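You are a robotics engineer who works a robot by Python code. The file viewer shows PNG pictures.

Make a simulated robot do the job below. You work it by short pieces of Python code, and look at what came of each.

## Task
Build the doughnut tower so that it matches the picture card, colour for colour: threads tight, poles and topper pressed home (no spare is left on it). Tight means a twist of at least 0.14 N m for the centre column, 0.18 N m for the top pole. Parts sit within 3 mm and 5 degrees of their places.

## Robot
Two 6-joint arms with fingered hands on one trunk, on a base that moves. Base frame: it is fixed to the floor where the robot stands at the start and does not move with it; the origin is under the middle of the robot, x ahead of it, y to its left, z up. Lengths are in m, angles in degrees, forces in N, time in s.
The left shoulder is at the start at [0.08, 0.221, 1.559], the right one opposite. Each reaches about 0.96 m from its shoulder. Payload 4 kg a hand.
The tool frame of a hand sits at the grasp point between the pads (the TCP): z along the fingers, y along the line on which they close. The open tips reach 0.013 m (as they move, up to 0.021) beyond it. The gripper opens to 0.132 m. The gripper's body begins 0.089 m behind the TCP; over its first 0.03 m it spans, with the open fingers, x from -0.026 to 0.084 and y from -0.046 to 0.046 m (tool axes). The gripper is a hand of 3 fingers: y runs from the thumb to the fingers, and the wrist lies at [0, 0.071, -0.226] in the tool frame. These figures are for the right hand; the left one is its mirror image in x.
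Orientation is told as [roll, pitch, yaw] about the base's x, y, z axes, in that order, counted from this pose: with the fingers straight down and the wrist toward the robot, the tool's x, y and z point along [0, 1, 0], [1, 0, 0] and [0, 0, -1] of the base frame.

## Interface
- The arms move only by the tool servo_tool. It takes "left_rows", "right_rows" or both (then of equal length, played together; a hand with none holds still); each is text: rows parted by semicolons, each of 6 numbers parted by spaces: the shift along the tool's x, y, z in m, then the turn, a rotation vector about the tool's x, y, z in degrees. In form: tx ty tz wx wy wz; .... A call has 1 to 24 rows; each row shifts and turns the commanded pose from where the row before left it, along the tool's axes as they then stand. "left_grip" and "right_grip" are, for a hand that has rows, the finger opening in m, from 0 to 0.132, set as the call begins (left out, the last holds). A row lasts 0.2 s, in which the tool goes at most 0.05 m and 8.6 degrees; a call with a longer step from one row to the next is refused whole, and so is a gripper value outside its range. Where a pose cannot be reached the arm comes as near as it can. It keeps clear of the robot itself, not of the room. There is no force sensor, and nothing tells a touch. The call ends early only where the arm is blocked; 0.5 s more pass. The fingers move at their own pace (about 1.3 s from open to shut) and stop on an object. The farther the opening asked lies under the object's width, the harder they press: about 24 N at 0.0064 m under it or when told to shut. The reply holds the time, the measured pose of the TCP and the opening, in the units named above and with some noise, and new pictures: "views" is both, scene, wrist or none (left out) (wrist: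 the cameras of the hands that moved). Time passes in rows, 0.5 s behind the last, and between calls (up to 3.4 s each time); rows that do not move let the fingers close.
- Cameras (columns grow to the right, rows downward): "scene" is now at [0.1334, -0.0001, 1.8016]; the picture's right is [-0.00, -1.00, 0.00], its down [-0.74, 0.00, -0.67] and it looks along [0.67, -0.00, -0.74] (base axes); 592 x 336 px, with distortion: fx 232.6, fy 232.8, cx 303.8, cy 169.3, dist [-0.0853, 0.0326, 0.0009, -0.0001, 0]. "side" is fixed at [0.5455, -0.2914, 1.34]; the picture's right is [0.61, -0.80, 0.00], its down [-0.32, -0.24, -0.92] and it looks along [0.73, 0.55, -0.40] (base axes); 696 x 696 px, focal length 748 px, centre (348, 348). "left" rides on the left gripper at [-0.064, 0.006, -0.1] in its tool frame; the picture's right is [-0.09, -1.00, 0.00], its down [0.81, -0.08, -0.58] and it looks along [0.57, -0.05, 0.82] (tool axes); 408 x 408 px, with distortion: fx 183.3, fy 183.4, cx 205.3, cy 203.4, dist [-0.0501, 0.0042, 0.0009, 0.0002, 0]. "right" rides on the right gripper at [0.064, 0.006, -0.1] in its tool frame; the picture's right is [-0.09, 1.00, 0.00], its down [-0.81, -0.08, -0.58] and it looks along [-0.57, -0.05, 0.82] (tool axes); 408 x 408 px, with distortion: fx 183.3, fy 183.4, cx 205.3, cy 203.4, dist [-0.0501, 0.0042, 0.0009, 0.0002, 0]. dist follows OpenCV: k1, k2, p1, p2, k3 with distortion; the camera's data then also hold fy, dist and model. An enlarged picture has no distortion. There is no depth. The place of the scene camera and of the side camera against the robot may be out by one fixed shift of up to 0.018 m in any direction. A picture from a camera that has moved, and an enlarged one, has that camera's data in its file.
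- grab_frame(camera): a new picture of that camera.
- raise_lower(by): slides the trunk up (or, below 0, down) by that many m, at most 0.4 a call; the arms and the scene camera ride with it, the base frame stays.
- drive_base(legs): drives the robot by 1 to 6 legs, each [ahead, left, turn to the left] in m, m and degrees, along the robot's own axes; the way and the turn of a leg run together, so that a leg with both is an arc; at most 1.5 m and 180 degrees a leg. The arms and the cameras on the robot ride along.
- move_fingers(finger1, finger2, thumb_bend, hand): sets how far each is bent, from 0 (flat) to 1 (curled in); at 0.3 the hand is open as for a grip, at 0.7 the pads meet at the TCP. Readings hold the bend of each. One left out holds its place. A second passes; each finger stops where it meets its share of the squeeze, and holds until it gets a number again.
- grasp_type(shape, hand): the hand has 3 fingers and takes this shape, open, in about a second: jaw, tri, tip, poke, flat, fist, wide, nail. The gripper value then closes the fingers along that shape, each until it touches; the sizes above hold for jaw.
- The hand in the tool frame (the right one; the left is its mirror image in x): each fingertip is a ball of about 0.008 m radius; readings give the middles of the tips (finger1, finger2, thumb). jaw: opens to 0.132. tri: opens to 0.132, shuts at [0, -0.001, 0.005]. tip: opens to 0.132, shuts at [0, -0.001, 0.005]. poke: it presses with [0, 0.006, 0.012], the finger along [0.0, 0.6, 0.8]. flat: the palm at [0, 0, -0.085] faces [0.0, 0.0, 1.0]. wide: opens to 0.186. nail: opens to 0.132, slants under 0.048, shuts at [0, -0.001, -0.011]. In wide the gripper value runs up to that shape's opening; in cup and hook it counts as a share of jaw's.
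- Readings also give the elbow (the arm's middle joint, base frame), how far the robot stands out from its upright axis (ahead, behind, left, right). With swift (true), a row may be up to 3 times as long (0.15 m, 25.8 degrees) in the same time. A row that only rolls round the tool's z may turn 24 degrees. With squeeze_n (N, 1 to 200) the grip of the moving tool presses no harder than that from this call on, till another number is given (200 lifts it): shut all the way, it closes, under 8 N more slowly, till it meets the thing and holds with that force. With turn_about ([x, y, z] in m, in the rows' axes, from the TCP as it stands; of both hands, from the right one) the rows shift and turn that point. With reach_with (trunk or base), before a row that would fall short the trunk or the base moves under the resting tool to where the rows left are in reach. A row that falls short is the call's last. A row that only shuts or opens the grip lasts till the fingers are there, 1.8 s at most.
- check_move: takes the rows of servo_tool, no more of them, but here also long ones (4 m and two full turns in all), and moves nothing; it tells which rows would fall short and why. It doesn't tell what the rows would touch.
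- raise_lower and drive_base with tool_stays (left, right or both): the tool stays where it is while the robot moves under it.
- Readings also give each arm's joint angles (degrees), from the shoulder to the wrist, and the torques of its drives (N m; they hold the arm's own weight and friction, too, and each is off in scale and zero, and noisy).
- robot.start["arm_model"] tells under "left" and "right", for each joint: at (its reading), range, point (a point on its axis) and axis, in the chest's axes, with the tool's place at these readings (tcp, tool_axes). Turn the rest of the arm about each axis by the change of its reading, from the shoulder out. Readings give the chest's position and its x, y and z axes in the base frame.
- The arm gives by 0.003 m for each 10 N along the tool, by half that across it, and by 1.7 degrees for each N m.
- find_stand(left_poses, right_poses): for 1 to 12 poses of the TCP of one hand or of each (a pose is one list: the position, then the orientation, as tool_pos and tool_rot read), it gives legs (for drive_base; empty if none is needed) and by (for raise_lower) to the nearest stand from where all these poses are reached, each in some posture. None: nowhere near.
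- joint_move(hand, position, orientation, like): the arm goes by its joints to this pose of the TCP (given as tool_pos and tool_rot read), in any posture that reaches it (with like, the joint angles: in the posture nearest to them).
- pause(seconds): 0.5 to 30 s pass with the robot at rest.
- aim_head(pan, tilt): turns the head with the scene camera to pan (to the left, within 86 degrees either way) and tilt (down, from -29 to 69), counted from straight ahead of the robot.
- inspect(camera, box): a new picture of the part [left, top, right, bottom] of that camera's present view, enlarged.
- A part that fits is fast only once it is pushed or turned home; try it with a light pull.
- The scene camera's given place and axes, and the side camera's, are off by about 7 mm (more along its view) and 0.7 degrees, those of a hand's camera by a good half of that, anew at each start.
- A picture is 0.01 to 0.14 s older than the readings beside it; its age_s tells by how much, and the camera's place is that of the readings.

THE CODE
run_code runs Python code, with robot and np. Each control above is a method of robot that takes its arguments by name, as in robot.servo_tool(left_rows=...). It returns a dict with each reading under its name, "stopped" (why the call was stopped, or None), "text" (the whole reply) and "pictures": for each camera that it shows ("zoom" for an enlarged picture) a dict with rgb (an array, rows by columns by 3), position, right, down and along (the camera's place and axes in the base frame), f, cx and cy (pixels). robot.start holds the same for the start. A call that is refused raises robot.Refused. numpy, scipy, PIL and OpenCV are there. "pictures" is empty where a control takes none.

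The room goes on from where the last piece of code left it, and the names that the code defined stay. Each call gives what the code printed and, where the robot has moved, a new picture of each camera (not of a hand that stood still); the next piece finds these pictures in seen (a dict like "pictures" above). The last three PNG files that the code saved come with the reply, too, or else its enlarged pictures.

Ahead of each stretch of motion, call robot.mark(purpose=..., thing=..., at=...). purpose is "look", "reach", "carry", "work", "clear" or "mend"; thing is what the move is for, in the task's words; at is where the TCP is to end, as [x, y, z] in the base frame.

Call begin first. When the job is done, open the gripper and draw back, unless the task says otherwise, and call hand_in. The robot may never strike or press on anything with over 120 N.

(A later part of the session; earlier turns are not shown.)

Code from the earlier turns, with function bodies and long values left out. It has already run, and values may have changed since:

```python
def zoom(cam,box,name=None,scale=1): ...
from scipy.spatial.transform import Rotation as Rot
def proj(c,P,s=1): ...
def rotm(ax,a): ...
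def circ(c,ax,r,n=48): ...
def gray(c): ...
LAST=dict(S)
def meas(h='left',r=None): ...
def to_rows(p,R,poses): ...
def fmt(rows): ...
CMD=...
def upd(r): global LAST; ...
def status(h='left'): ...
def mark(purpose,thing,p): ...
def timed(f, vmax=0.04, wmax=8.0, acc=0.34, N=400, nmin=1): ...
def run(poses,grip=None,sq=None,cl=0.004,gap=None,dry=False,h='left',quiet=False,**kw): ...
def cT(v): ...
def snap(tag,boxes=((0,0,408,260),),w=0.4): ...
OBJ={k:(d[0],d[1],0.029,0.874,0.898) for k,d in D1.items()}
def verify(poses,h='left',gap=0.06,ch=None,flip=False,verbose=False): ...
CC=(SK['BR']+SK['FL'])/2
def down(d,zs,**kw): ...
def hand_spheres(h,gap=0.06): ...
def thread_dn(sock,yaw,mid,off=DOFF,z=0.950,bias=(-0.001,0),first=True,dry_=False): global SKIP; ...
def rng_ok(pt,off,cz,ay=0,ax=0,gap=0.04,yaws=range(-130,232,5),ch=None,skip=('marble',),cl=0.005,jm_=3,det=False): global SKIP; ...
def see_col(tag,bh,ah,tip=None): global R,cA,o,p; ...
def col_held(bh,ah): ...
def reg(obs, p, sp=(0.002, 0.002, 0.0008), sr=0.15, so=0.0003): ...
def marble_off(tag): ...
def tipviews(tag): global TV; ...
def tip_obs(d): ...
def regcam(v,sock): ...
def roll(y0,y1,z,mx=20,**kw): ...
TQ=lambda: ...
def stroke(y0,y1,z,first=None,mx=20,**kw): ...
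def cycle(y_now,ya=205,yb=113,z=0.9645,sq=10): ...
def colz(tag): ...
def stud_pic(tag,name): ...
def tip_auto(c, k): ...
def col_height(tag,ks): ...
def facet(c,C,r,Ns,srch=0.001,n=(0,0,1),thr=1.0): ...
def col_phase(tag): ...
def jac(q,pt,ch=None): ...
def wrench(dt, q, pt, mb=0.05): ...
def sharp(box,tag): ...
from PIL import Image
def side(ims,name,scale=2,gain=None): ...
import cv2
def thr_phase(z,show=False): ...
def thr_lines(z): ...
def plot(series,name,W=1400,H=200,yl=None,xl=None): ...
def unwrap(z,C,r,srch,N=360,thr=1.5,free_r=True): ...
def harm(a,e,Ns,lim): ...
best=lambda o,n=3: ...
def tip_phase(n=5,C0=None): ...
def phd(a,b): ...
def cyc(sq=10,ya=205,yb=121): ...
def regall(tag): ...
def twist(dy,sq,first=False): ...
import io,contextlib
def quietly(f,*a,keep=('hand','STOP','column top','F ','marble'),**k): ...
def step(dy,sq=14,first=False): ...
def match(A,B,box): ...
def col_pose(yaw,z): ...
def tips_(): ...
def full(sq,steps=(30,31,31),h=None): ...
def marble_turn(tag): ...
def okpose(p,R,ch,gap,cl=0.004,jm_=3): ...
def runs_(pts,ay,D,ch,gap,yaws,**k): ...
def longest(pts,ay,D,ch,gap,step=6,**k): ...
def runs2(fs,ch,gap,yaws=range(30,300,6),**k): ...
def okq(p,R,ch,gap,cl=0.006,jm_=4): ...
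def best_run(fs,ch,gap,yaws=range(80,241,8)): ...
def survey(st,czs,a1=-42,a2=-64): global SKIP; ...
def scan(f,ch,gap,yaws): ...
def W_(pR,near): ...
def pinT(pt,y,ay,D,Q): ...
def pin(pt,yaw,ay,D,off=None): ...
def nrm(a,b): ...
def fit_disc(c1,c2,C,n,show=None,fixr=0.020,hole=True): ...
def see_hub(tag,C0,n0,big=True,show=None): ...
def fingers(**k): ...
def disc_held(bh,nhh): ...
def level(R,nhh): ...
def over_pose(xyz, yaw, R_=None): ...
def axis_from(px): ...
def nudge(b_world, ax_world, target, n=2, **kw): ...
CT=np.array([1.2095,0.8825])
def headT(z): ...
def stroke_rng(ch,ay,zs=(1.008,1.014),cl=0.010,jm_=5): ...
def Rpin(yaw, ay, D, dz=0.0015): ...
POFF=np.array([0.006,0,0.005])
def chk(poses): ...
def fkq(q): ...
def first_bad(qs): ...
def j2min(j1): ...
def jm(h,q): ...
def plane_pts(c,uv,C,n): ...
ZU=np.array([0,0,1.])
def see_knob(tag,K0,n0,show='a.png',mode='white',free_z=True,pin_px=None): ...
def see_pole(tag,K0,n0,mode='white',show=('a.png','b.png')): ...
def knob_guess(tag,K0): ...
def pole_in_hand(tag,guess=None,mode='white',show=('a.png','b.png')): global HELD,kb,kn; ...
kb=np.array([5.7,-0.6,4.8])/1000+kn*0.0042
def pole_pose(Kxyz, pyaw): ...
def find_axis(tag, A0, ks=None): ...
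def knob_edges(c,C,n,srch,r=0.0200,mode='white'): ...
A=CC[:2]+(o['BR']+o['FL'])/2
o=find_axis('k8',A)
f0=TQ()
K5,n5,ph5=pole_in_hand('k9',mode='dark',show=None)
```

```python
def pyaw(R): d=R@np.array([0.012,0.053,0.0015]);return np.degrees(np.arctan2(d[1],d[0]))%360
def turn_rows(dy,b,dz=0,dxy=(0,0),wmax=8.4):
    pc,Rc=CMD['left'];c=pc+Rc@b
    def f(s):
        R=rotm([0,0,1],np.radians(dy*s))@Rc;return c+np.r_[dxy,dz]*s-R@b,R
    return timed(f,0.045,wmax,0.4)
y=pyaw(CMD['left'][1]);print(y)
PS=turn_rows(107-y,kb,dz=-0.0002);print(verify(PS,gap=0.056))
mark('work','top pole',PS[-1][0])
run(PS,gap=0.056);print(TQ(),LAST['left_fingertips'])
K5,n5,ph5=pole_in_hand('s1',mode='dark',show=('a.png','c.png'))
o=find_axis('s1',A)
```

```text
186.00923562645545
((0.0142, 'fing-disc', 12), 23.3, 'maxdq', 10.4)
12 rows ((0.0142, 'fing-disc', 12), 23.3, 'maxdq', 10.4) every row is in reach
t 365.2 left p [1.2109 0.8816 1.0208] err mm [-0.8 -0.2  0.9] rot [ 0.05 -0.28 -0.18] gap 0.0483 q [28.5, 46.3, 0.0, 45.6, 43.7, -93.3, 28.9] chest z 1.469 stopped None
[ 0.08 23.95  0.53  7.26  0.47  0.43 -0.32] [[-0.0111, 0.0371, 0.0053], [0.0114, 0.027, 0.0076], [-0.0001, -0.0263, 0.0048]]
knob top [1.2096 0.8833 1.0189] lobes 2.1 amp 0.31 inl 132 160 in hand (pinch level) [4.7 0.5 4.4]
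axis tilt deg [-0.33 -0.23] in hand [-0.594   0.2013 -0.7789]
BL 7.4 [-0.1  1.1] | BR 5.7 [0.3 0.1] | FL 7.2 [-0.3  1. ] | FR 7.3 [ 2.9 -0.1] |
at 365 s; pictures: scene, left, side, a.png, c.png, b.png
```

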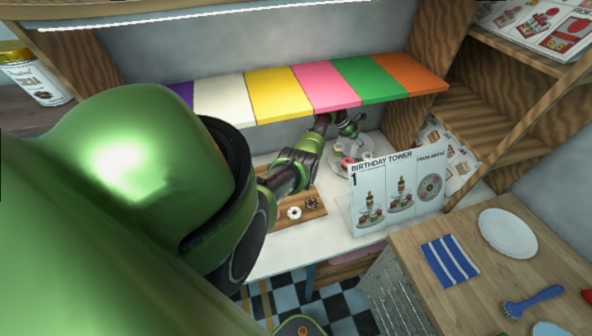

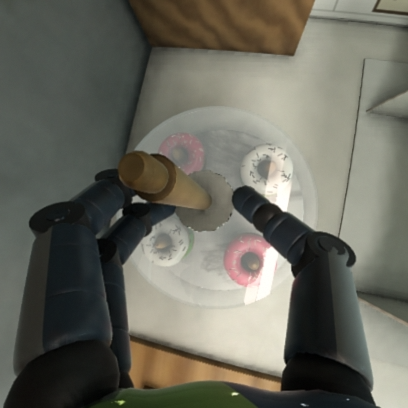

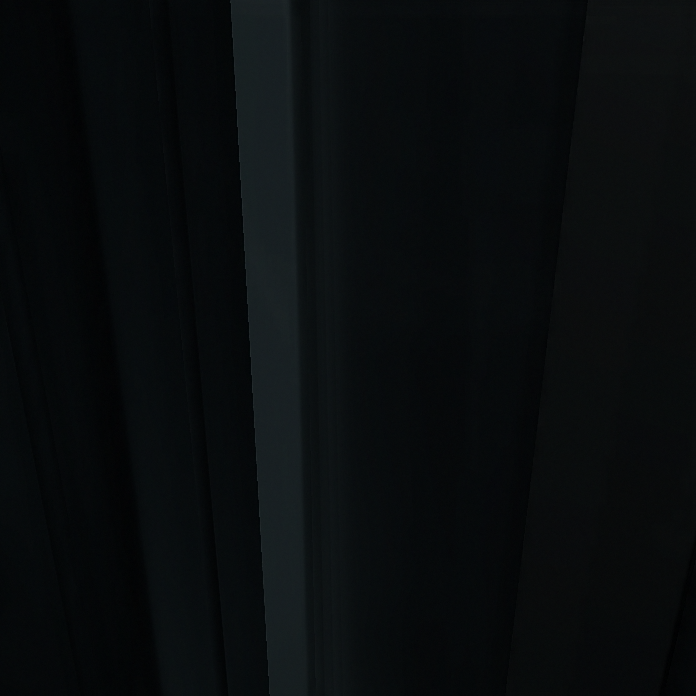

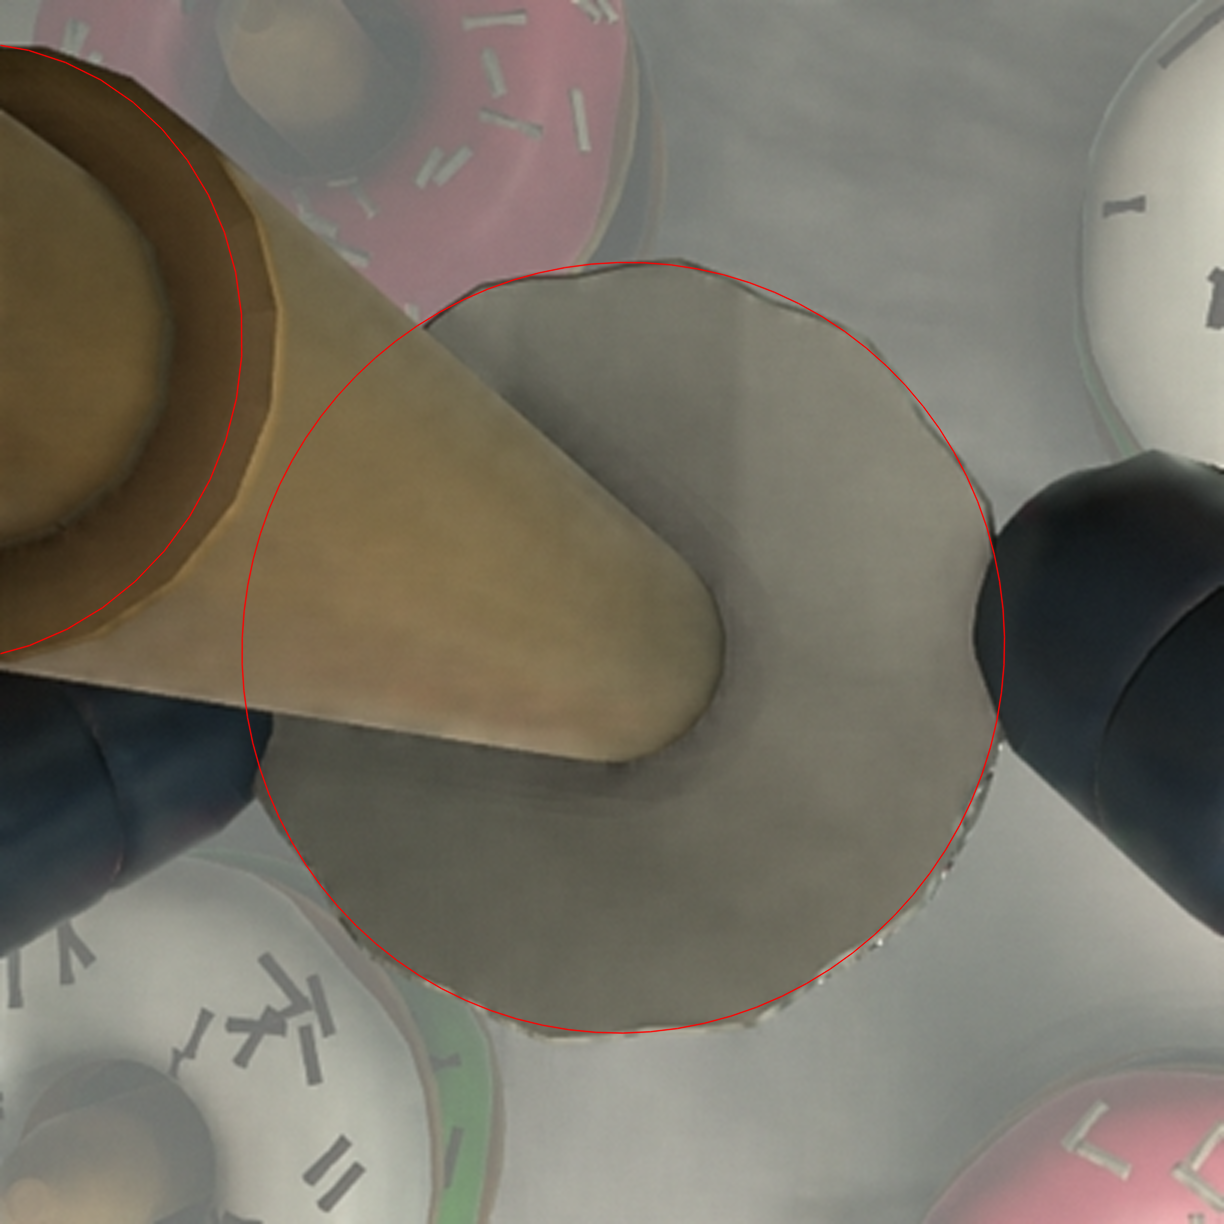

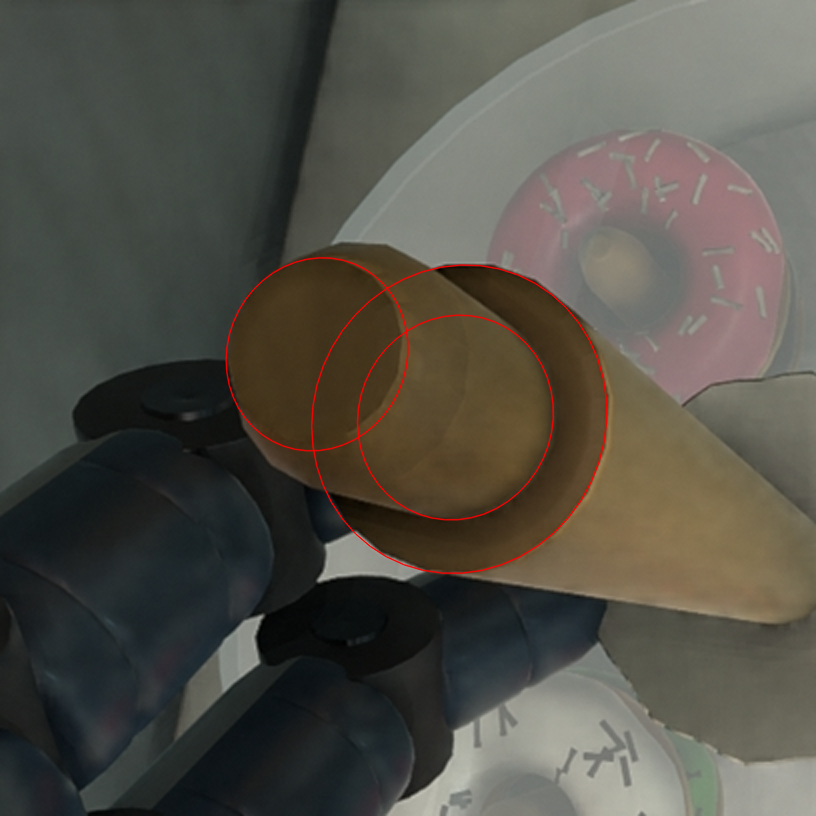

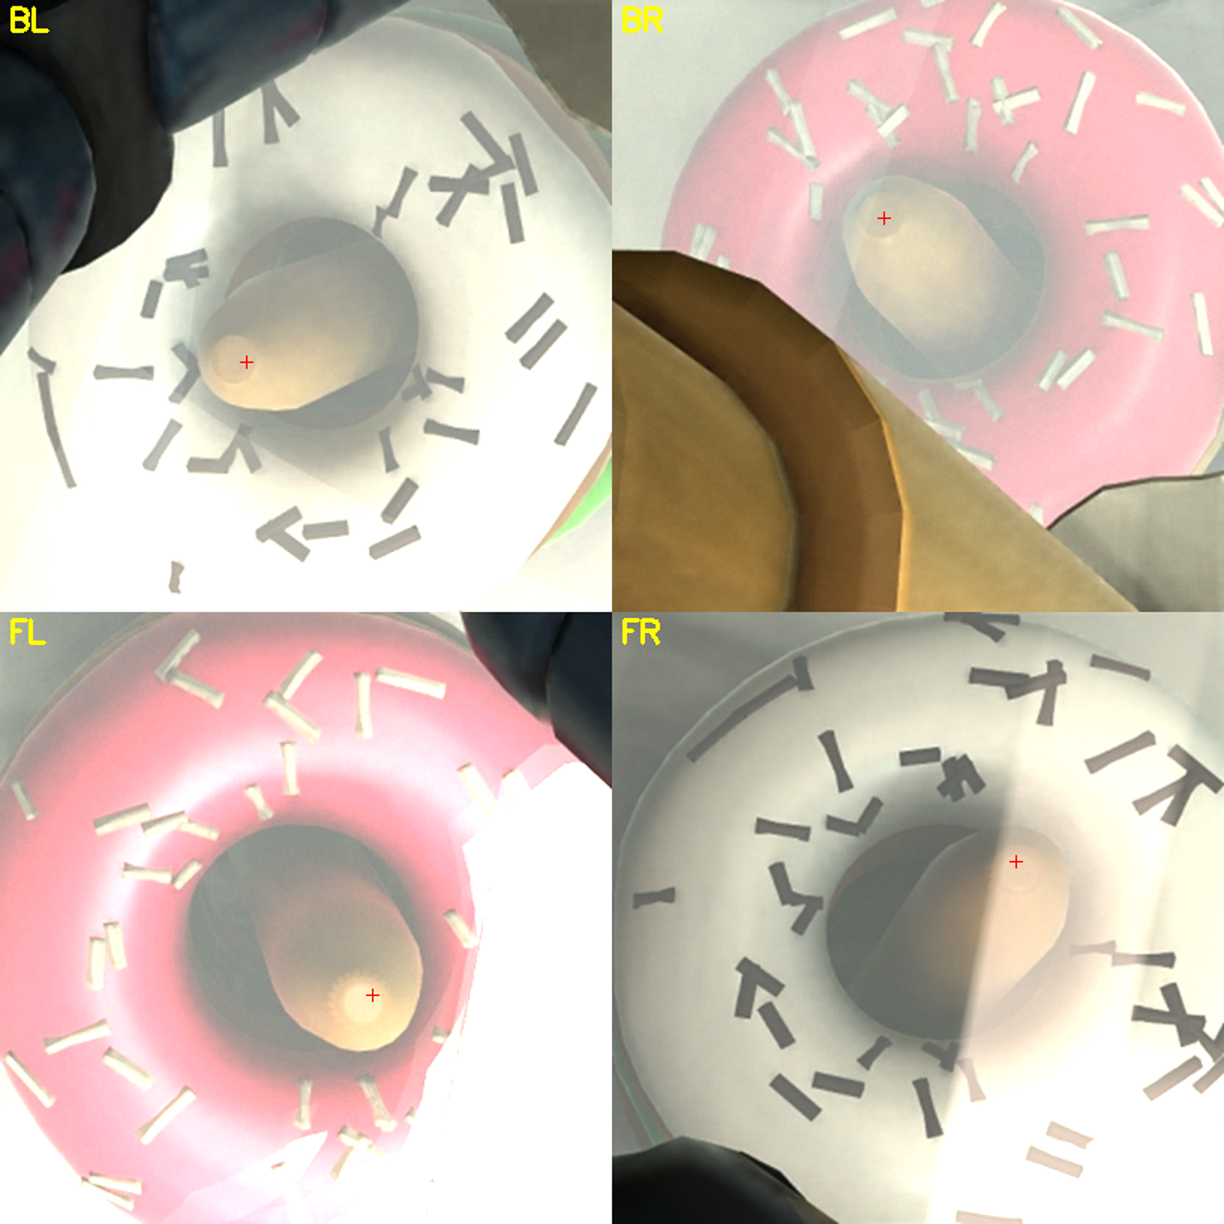

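```python
pc,Rc=CMD['left'];CE=pc+Rc@kb;print('cmd knob top at stroke end',CE,'cmd axis')
ZK=1.0183;CS=np.array([1.2102,0.8836]);CE=np.array([1.2102,0.8836])
KB=POFF.copy()
def kpose(y,zk):
    f=(212-y)/106;xy=CS*(1-f)+CE*f;return pin([*xy,zk-0.0055],y,-39,0.053)
def swing(y1,zk,wmax=8.4,**kw):
    pc,Rc=CMD['left'];y0=pyaw(Rc);p0,R0_=kpose(y0,zk);dp=pc-p0;dw=Rot.from_matrix(Rc@R0_.T).as_rotvec()
    def f(s):
        p,R=kpose(y0+(y1-y0)*s,zk);k=1-s;return p+dp*k,Rot.from_rotvec(dw*k).as_matrix()@R
    return timed(f,0.045,wmax,0.4)
def run_swift(PS,gap=0.056):
    v=verify(PS,gap=gap);assert not isinstance(v,str) and v[0][0]>0.005 and v[1]>3,v
    rows,pe,Re=to_rows(*CMD['left'],PS);t=robot.check_move(left_rows=fmt(rows))['text'];assert t.startswith('every'),t
    r=upd(robot.servo_tool(left_rows=fmt(rows),swift=True));CMD['left']=(pe,Re)
    if r['stopped']: status();raise RuntimeError(r['stopped'])
HELD=None;OBJ['knob']=(*CT,0.0205,1.004,1.0185);OBJ['toppole']=(*CT,0.006,1.01,1.1065);SKIP={'marble','knob','hub','colstud'}
PS=swing(212,ZK,12);print(len(PS),verify(PS,gap=0.056))
fingers(finger2=0.535,thumb_bend=0.535)
def knob_now(tag,zk,show=None):
    p,R=meas();K0=knob_guess2(tag,np.r_[(p+R@POFF)[:2],zk]);return see_knob(tag,K0,ZU,show=show,mode='abs',free_z=False)
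def knob_guess2(tag,K0):
    c0=cT(snap(tag,((0,0,408,408),),w=0)[0]);m=proj(c0,np.array([K0]))[0]
    c=cT(snap(tag,((m[0]-48,m[1]-48,m[0]+48,m[1]+48),),w=0)[0]);g=cv2.GaussianBlur(gray(c),(0,0),2.0);gm=np.hypot(cv2.Sobel(g,cv2.CV_32F,1,0),cv2.Sobel(g,cv2.CV_32F,0,1));gm=np.minimum(gm,np.percentile(gm,90));best_=(-1e9,None)
    for dx in np.arange(-0.005,0.005,0.0003):
        for dy in np.arange(-0.005,0.005,0.0003):
            C=K0+[dx,dy,0];a=proj(c,circ(C,ZU,0.0202,97)).astype(int).clip(0,407);sc=gm[a[:,1],a[:,0]].mean()
            if sc>best_[0]: best_=(sc,C)
    return best_[1]
Ko,pho,_=knob_now('s1o',1.0185,show='a.png')
run_swift(PS);status()
K6,ph6,_=knob_now('s2o',1.0185,show='b.png')
```

```text
cmd knob top at stroke end [1.2104 0.8834 1.018 ] cmd axis
11 ((0.0142, 'fing-disc', 1), 8.3, 'maxdq', 17.2)
t 366.2 bend [0.53, 0.53, 0.53] tips [[-11.1, 37.1, 5.3], [12.4, 36.3, 6.3], [0.6, -37.8, 4.2]]
knob top [1.2098 0.884  1.0167] lobes 1.7 amp 0.33 inl 139 187 in hand (pinch level) [ 5.6 -0.3  3.6]
t 368.9 left p [1.2112 0.8869 1.0211] err mm [0.5 1.3 0.8] rot [-0.09 -0.04 -0.02] gap 0.0599 q [8.9, 48.6, 0.0, 41.1, -27.5, -51.5, 161.9] chest z 1.468 stopped None
knob top [1.2101 0.8842 1.0182] lobes 2.5 amp 0.36 inl 139 182 in hand (pinch level) [6.2 0.9 4.5]
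at 369 s; pictures: scene, left, side, a.png, b.png
```

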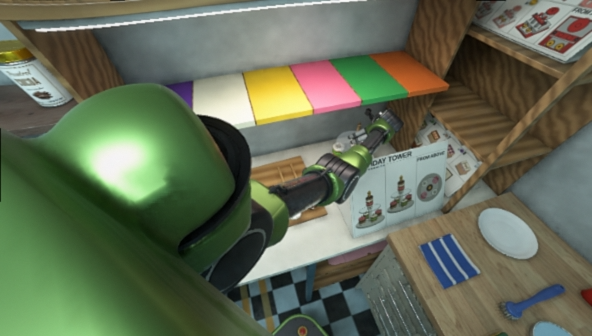

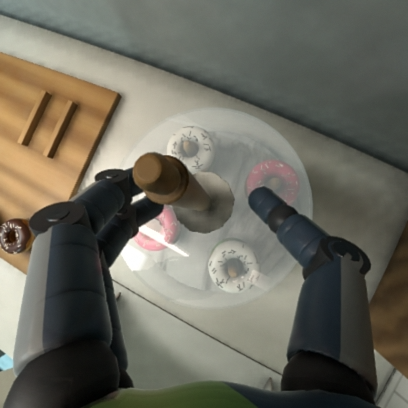

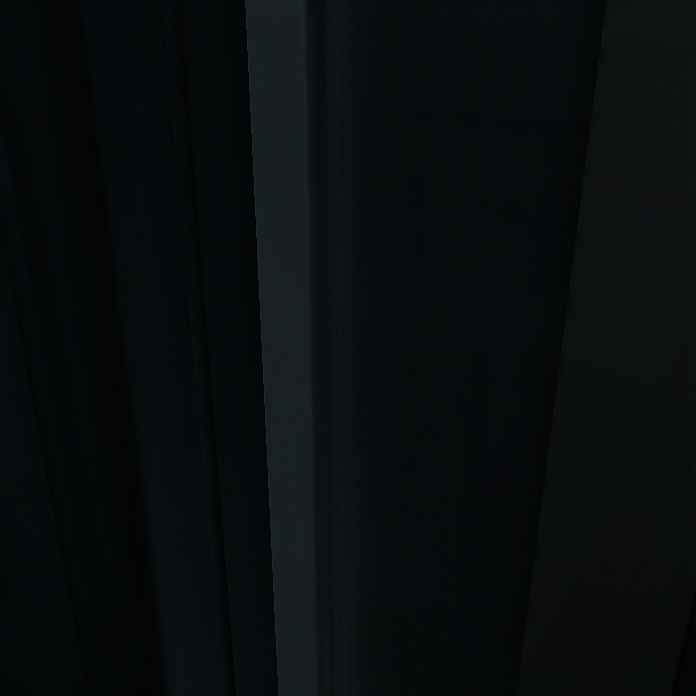

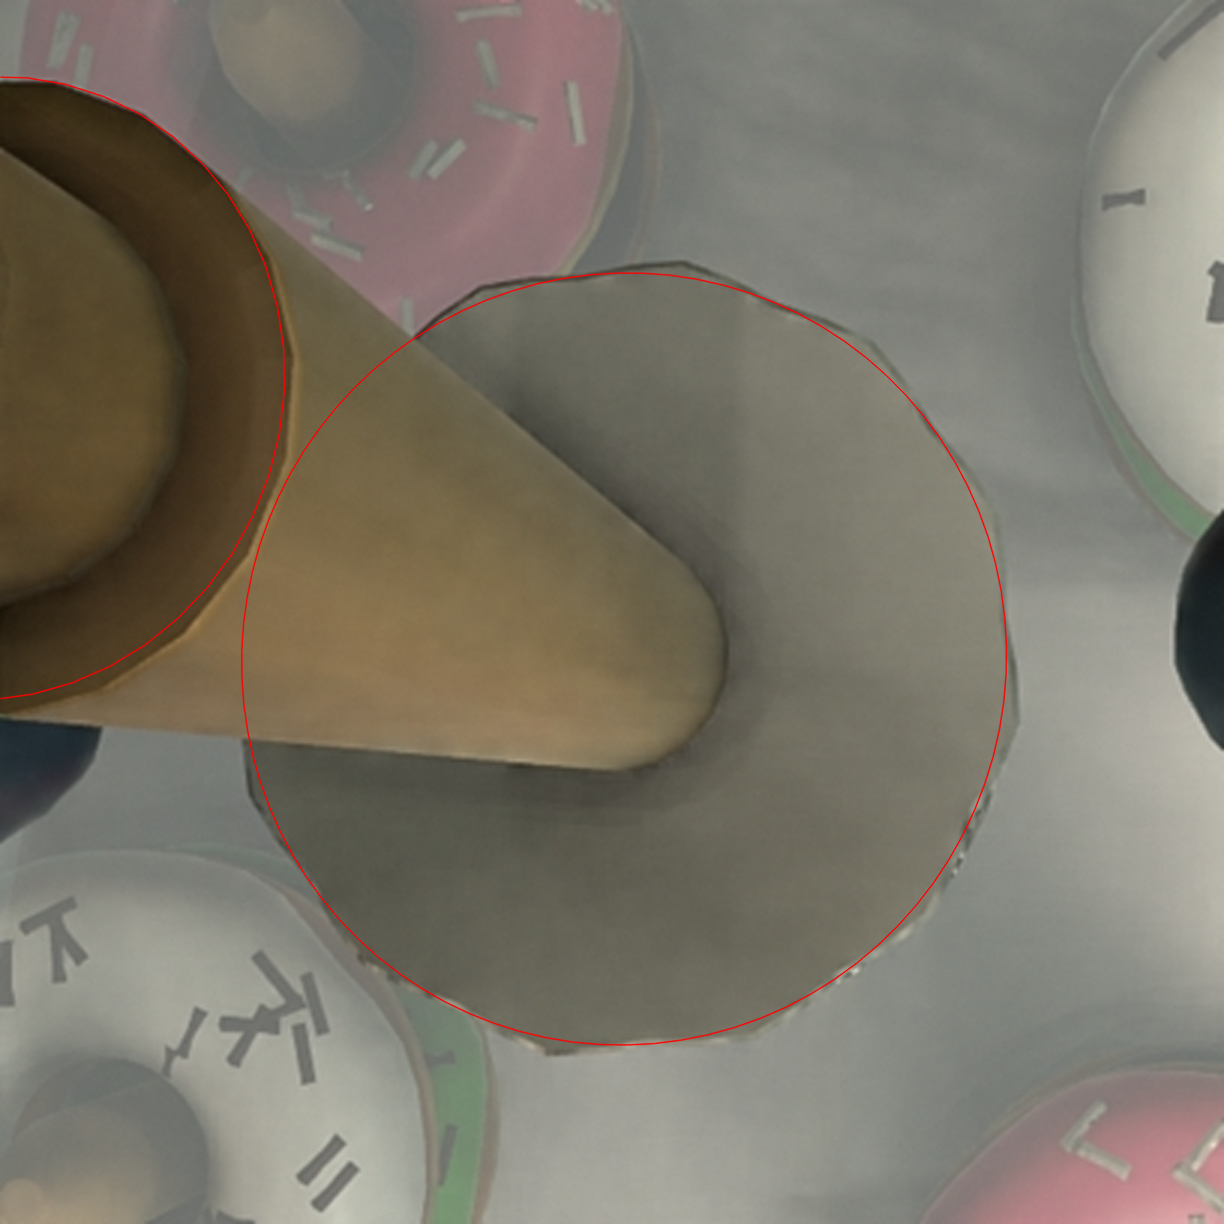

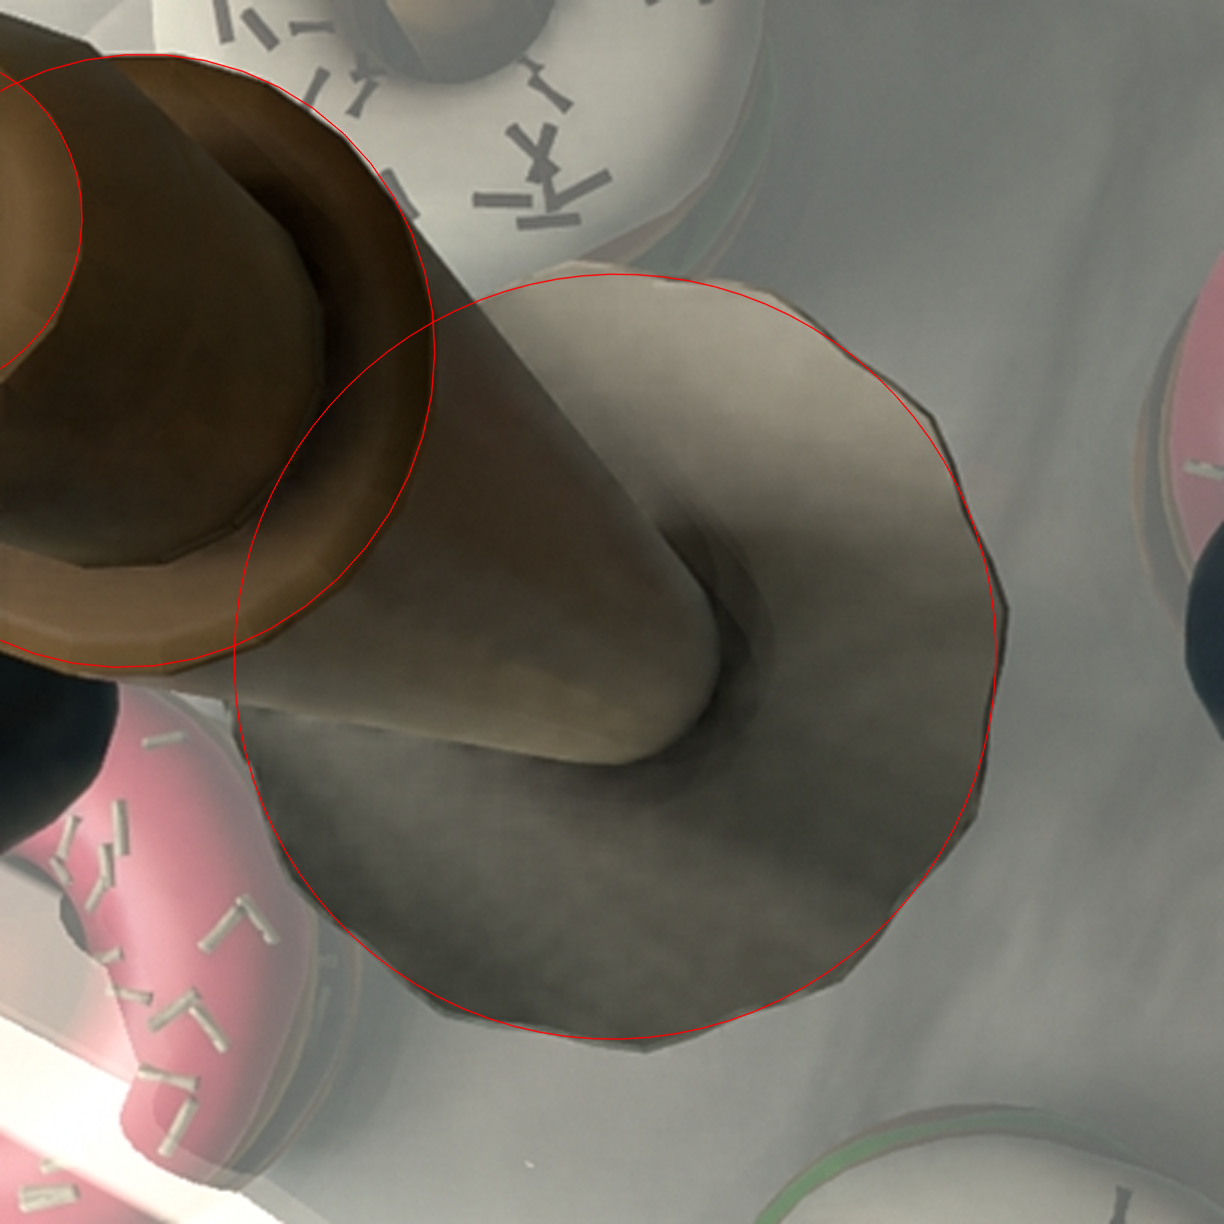

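```python
LOB=[ph6];NSTR=1
def marble_chk(tag):
    b=io.StringIO()
    with contextlib.redirect_stdout(b): o=find_axis(tag,A)
    print('marble',b.getvalue());return o
def kstroke(y1=106,close=(0.645,0.595),chk=True):
    global ZK,NSTR
    y0=pyaw(CMD['left'][1])
    if close: fingers(finger2=close[0],thumb_bend=close[1])
    ZK-=0.0015*(y0-y1)/360;PS=swing(y1,ZK);run(PS,gap=0.056,quiet=True);NSTR+=1
    K_,ph,_=knob_now('s',ZK,show='a.png');d=(ph-LOB[-1]+(y0-y1)+15)%30-15;LOB.append(ph)
    p,R=meas();print('stroke',NSTR,'t',LAST['t'],'hand %.0f'%(y1-y0),'lag %.1f'%d,'err',((p-CMD['left'][0])*1000).round(1),'tq',TQ(),'tips',(np.array(LAST['left_fingertips'])[1:]*1000).round(1).tolist())
    if chk: marble_chk('sm')
    return d
def kback(y1=212):
    fingers(finger2=0.535,thumb_bend=0.535)
    run_swift(swing(y1,ZK,12));K_,ph,_=knob_now('so',ZK);p,R=meas();return K_,ph
ZK=1.0178
mark('work','top pole',kpose(106,ZK)[0])
d=kstroke()
```

```text
t 369.8 bend [0.53, 0.58, 0.59] tips [[-11.1, 37.1, 5.3], [11.9, 27.0, 6.4], [0.9, -26.6, 4.5]]
knob top [1.2082 0.8827 1.0165] lobes -9.3 amp 0.34 inl 117 148 in hand (pinch level) [ 5.7 -0.3  3.8]
stroke 2 t 373.4 hand -106 lag 4.2 err [-1.6 -0.3 -0.6] tq [-1.73 24.25  0.39  7.43  0.7  -0.2  -0.34] tips [[11.9, 25.5, 5.9], [0.2, -27.8, 3.7]]
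marble BL 7.3 [-1.  -0.3] | BR 6.4 [-1.8 -0.6] | FL 7.2 [-1.4  0.5] | FR 6.8 [2.6 3.2] |
at 373 s; pictures: scene, left, side, a.png, b.png
```

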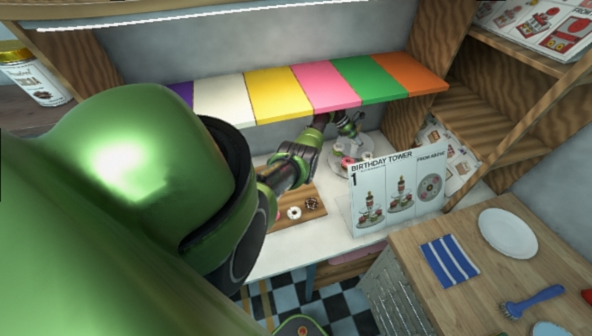

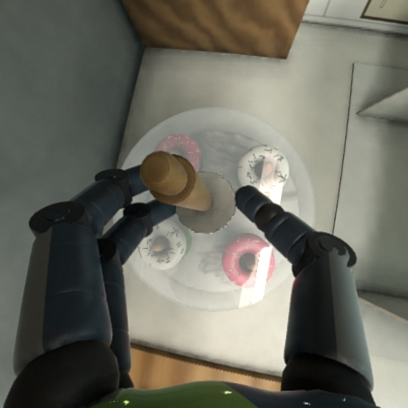

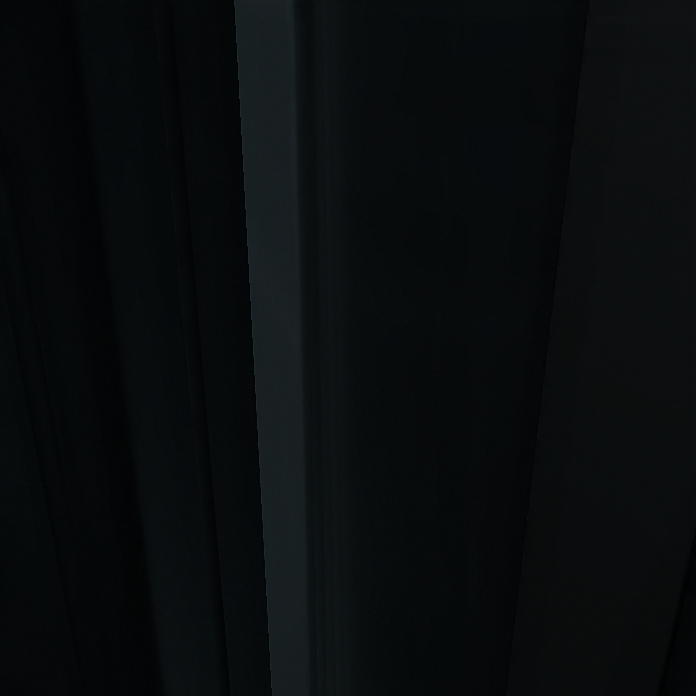

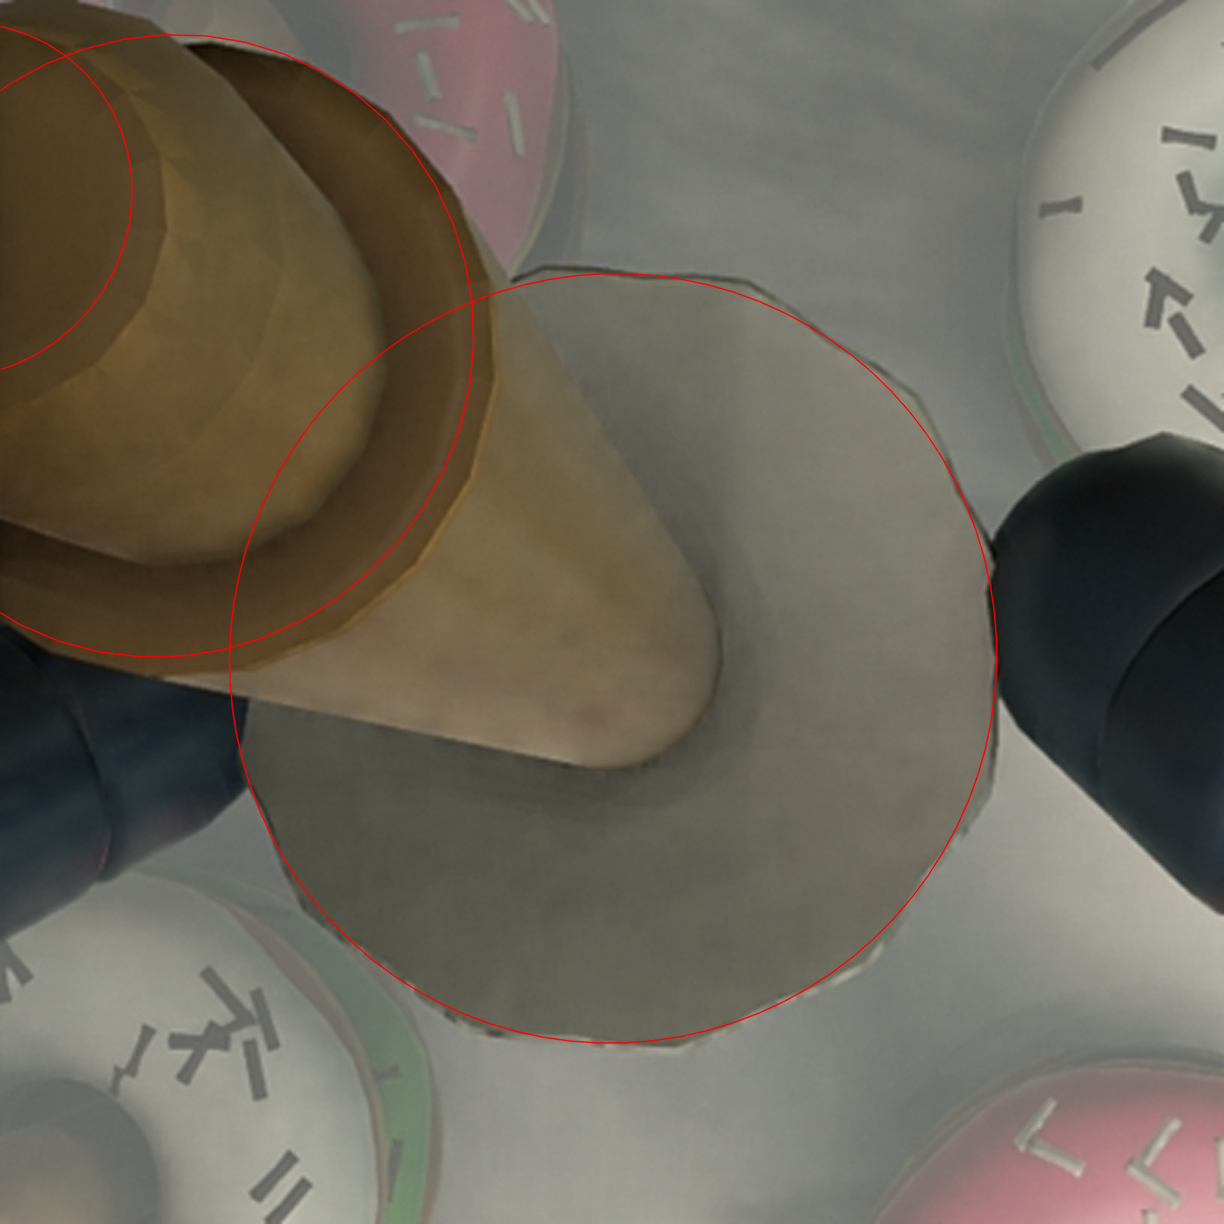

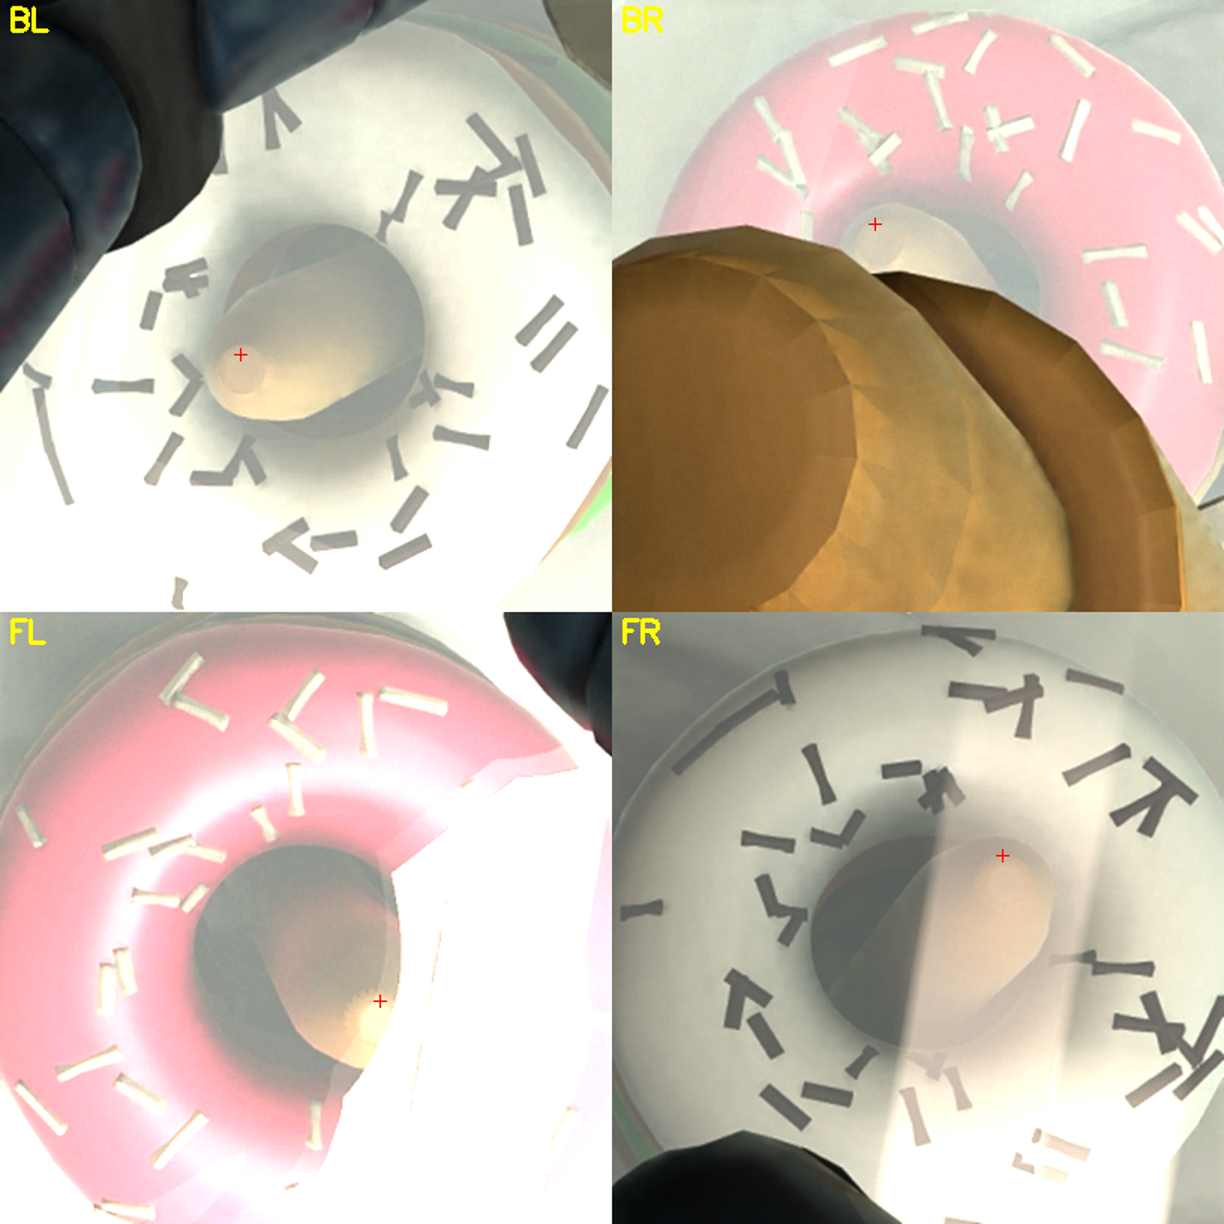

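```python
HB=(328,135,384,180);HR=zoom('scene',HB,'c.png',2)
for i in range(2):
    kback();d=kstroke(chk=False)
    if abs(d)>9: break
H1=zoom('scene',HB,'b.png',2)
```

```text
t 374.2 bend [0.53, 0.53, 0.53] tips [[-11.1, 37.1, 5.3], [11.8, 36.4, 6.7], [0.1, -38.2, 3.7]]
knob top [1.2102 0.8823 1.0167] lobes -8.8 amp 0.31 inl 125 181 in hand (pinch level) [6.3 0.5 4.1]
t 378.3 bend [0.53, 0.59, 0.58] tips [[-11.1, 37.1, 5.3], [11.8, 25.8, 6.8], [0.2, -26.2, 4.4]]
knob top [1.2079 0.8818 1.0171] lobes -13.4 amp 0.35 inl 110 142 in hand (pinch level) [ 5.6 -0.8  3.2]
stroke 3 t 382.6 hand -106 lag 11.9 err [-1.6 -0.6  0. ] tq [-2.05 24.85  0.6   8.34  1.17 -0.3  -0.4 ] tips [[12.0, 25.2, 5.9], [-0.1, -26.6, 2.5]]
at 383 s; pictures: scene, side, c.png, a.png, b.png
```

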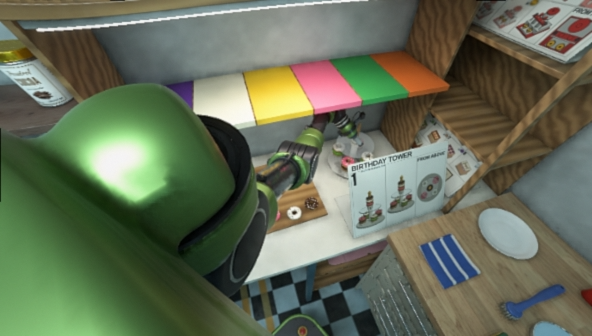

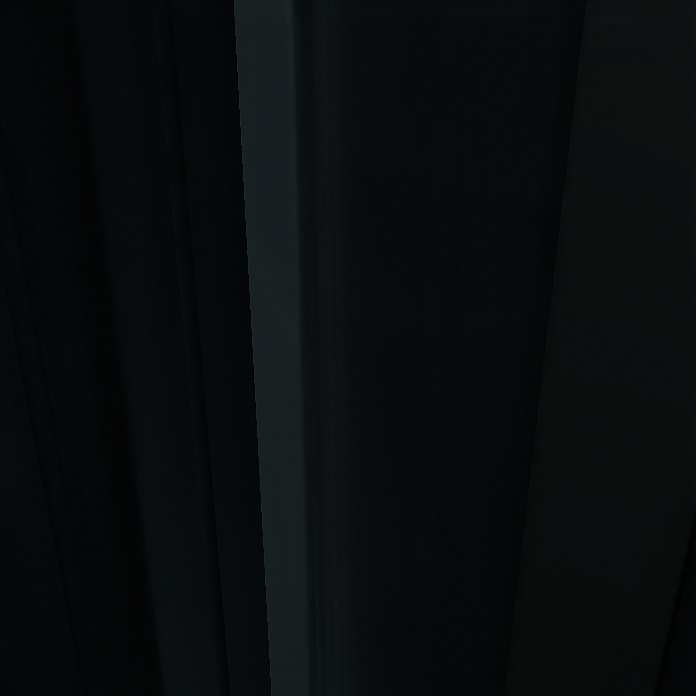

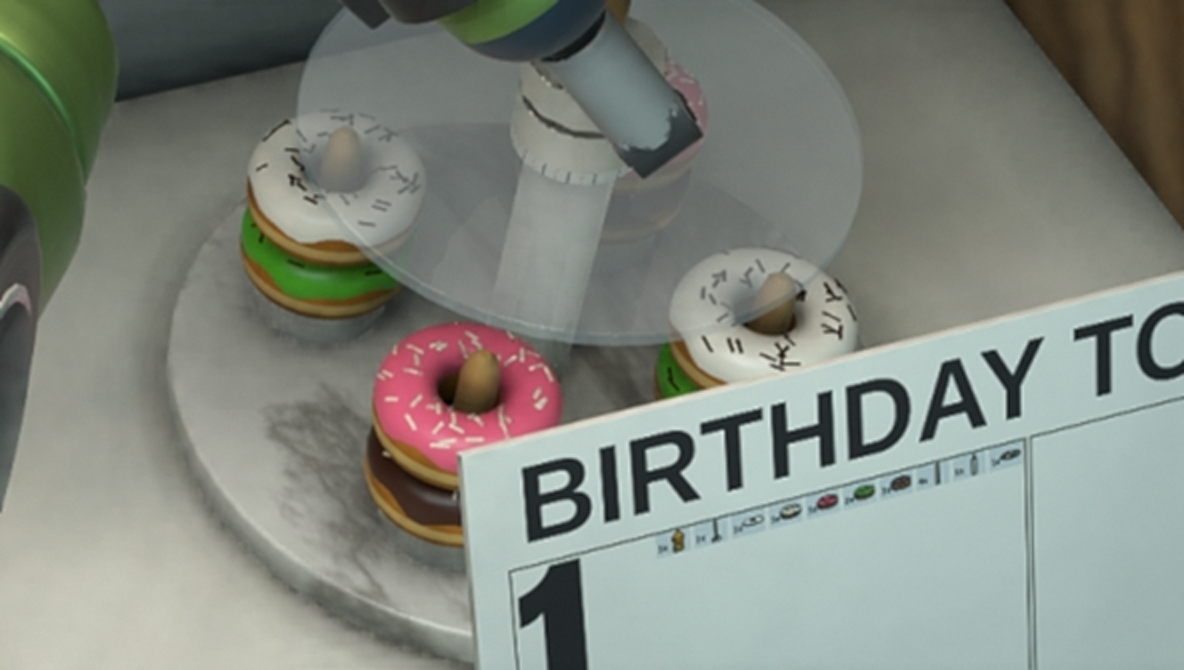

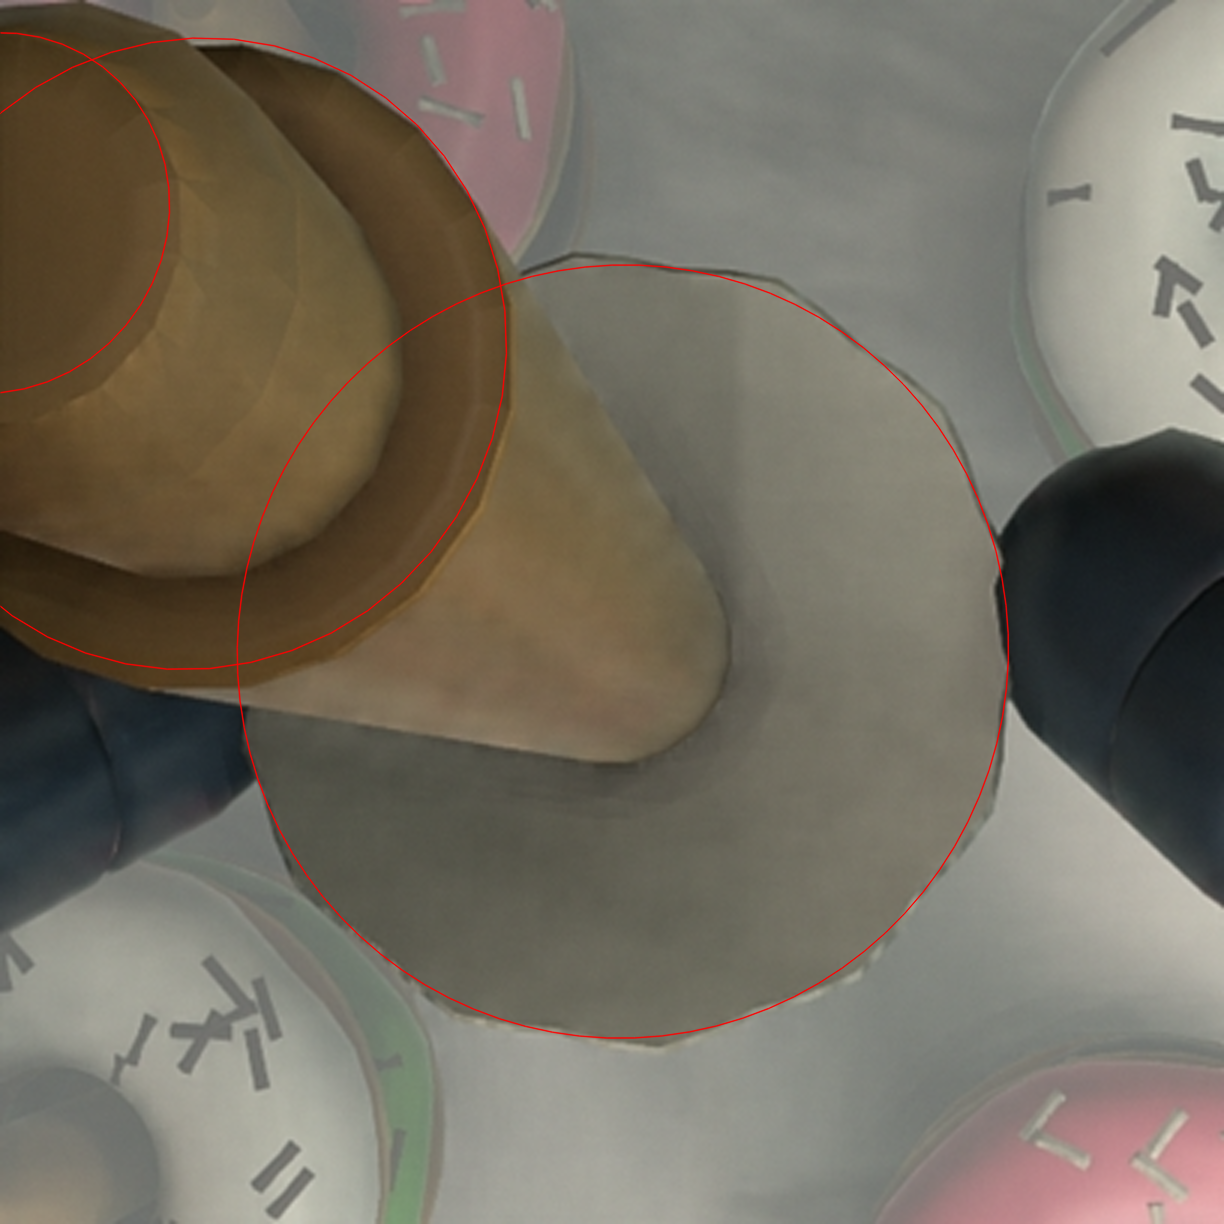

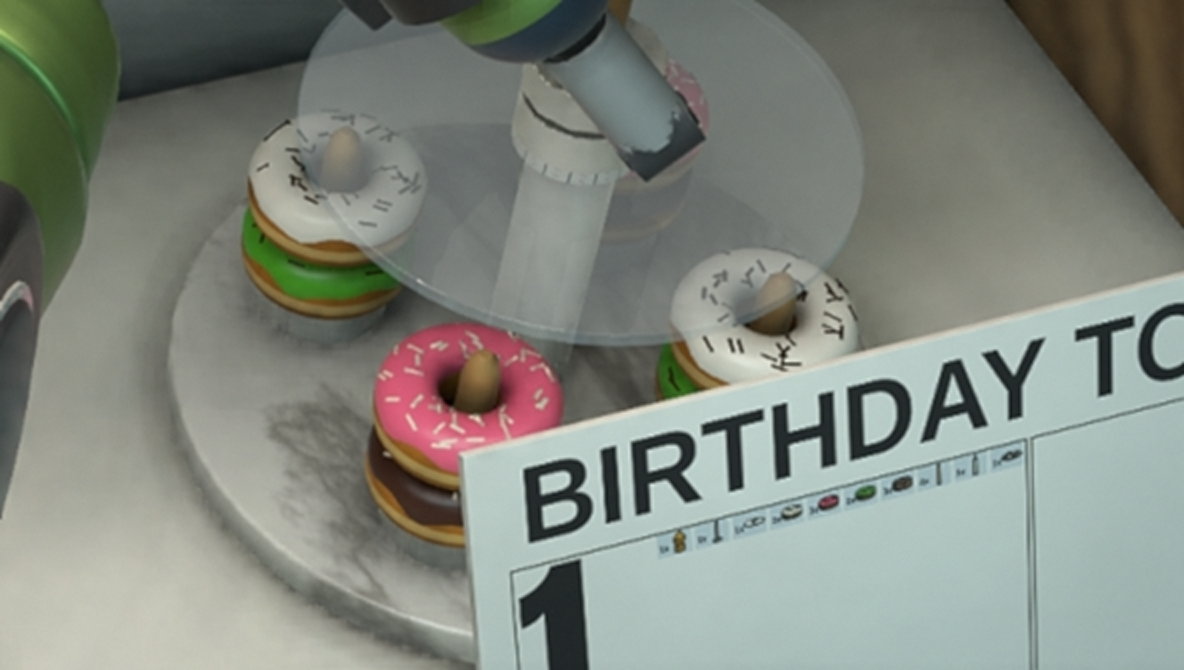

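```python
for nm,b in dict(card=(250,215,560,290),FL=(188,160,240,230),BL=(122,55,190,160),hubfoot=(256,70,300,100)).items(): print(nm,match(HR,H1,b))
def gap_prof(z,x0=272,x1=284):
    g=np.asarray(z['rgb']).astype(float).mean(2);out=[]
    for x in range(x0,x1):
        pr=g[45:80,x];b=np.percentile(pr,80);d=np.clip(b-pr,0,None);i=d.argmax();w=d[max(i-5,0):i+6];out.append((w.sum()/b,(w*np.arange(max(i-5,0),max(i-5,0)+len(w))).sum()/w.sum()+45))
    return np.round(np.mean(out,0),2)
print(gap_prof(HR),gap_prof(H1))
crop=lambda z:np.asarray(z['rgb']).astype(np.uint8)[10:110,240:340]
Image.fromarray(np.hstack([crop(HR),crop(H1)])).resize((1600,800),Image.BICUBIC).save('a.png')
```

```text
card (np.float32(0.69), np.float32(0.26), 0.982)
FL (np.float32(0.35), np.float32(-0.0), 0.988)
BL (np.float32(0.35), np.float32(-0.05), 0.994)
hubfoot (np.float32(0.5), np.float32(0.35), 0.96)
[ 2.51 62.35] [ 2.4  62.29]
at 383 s; pictures: a.png
```

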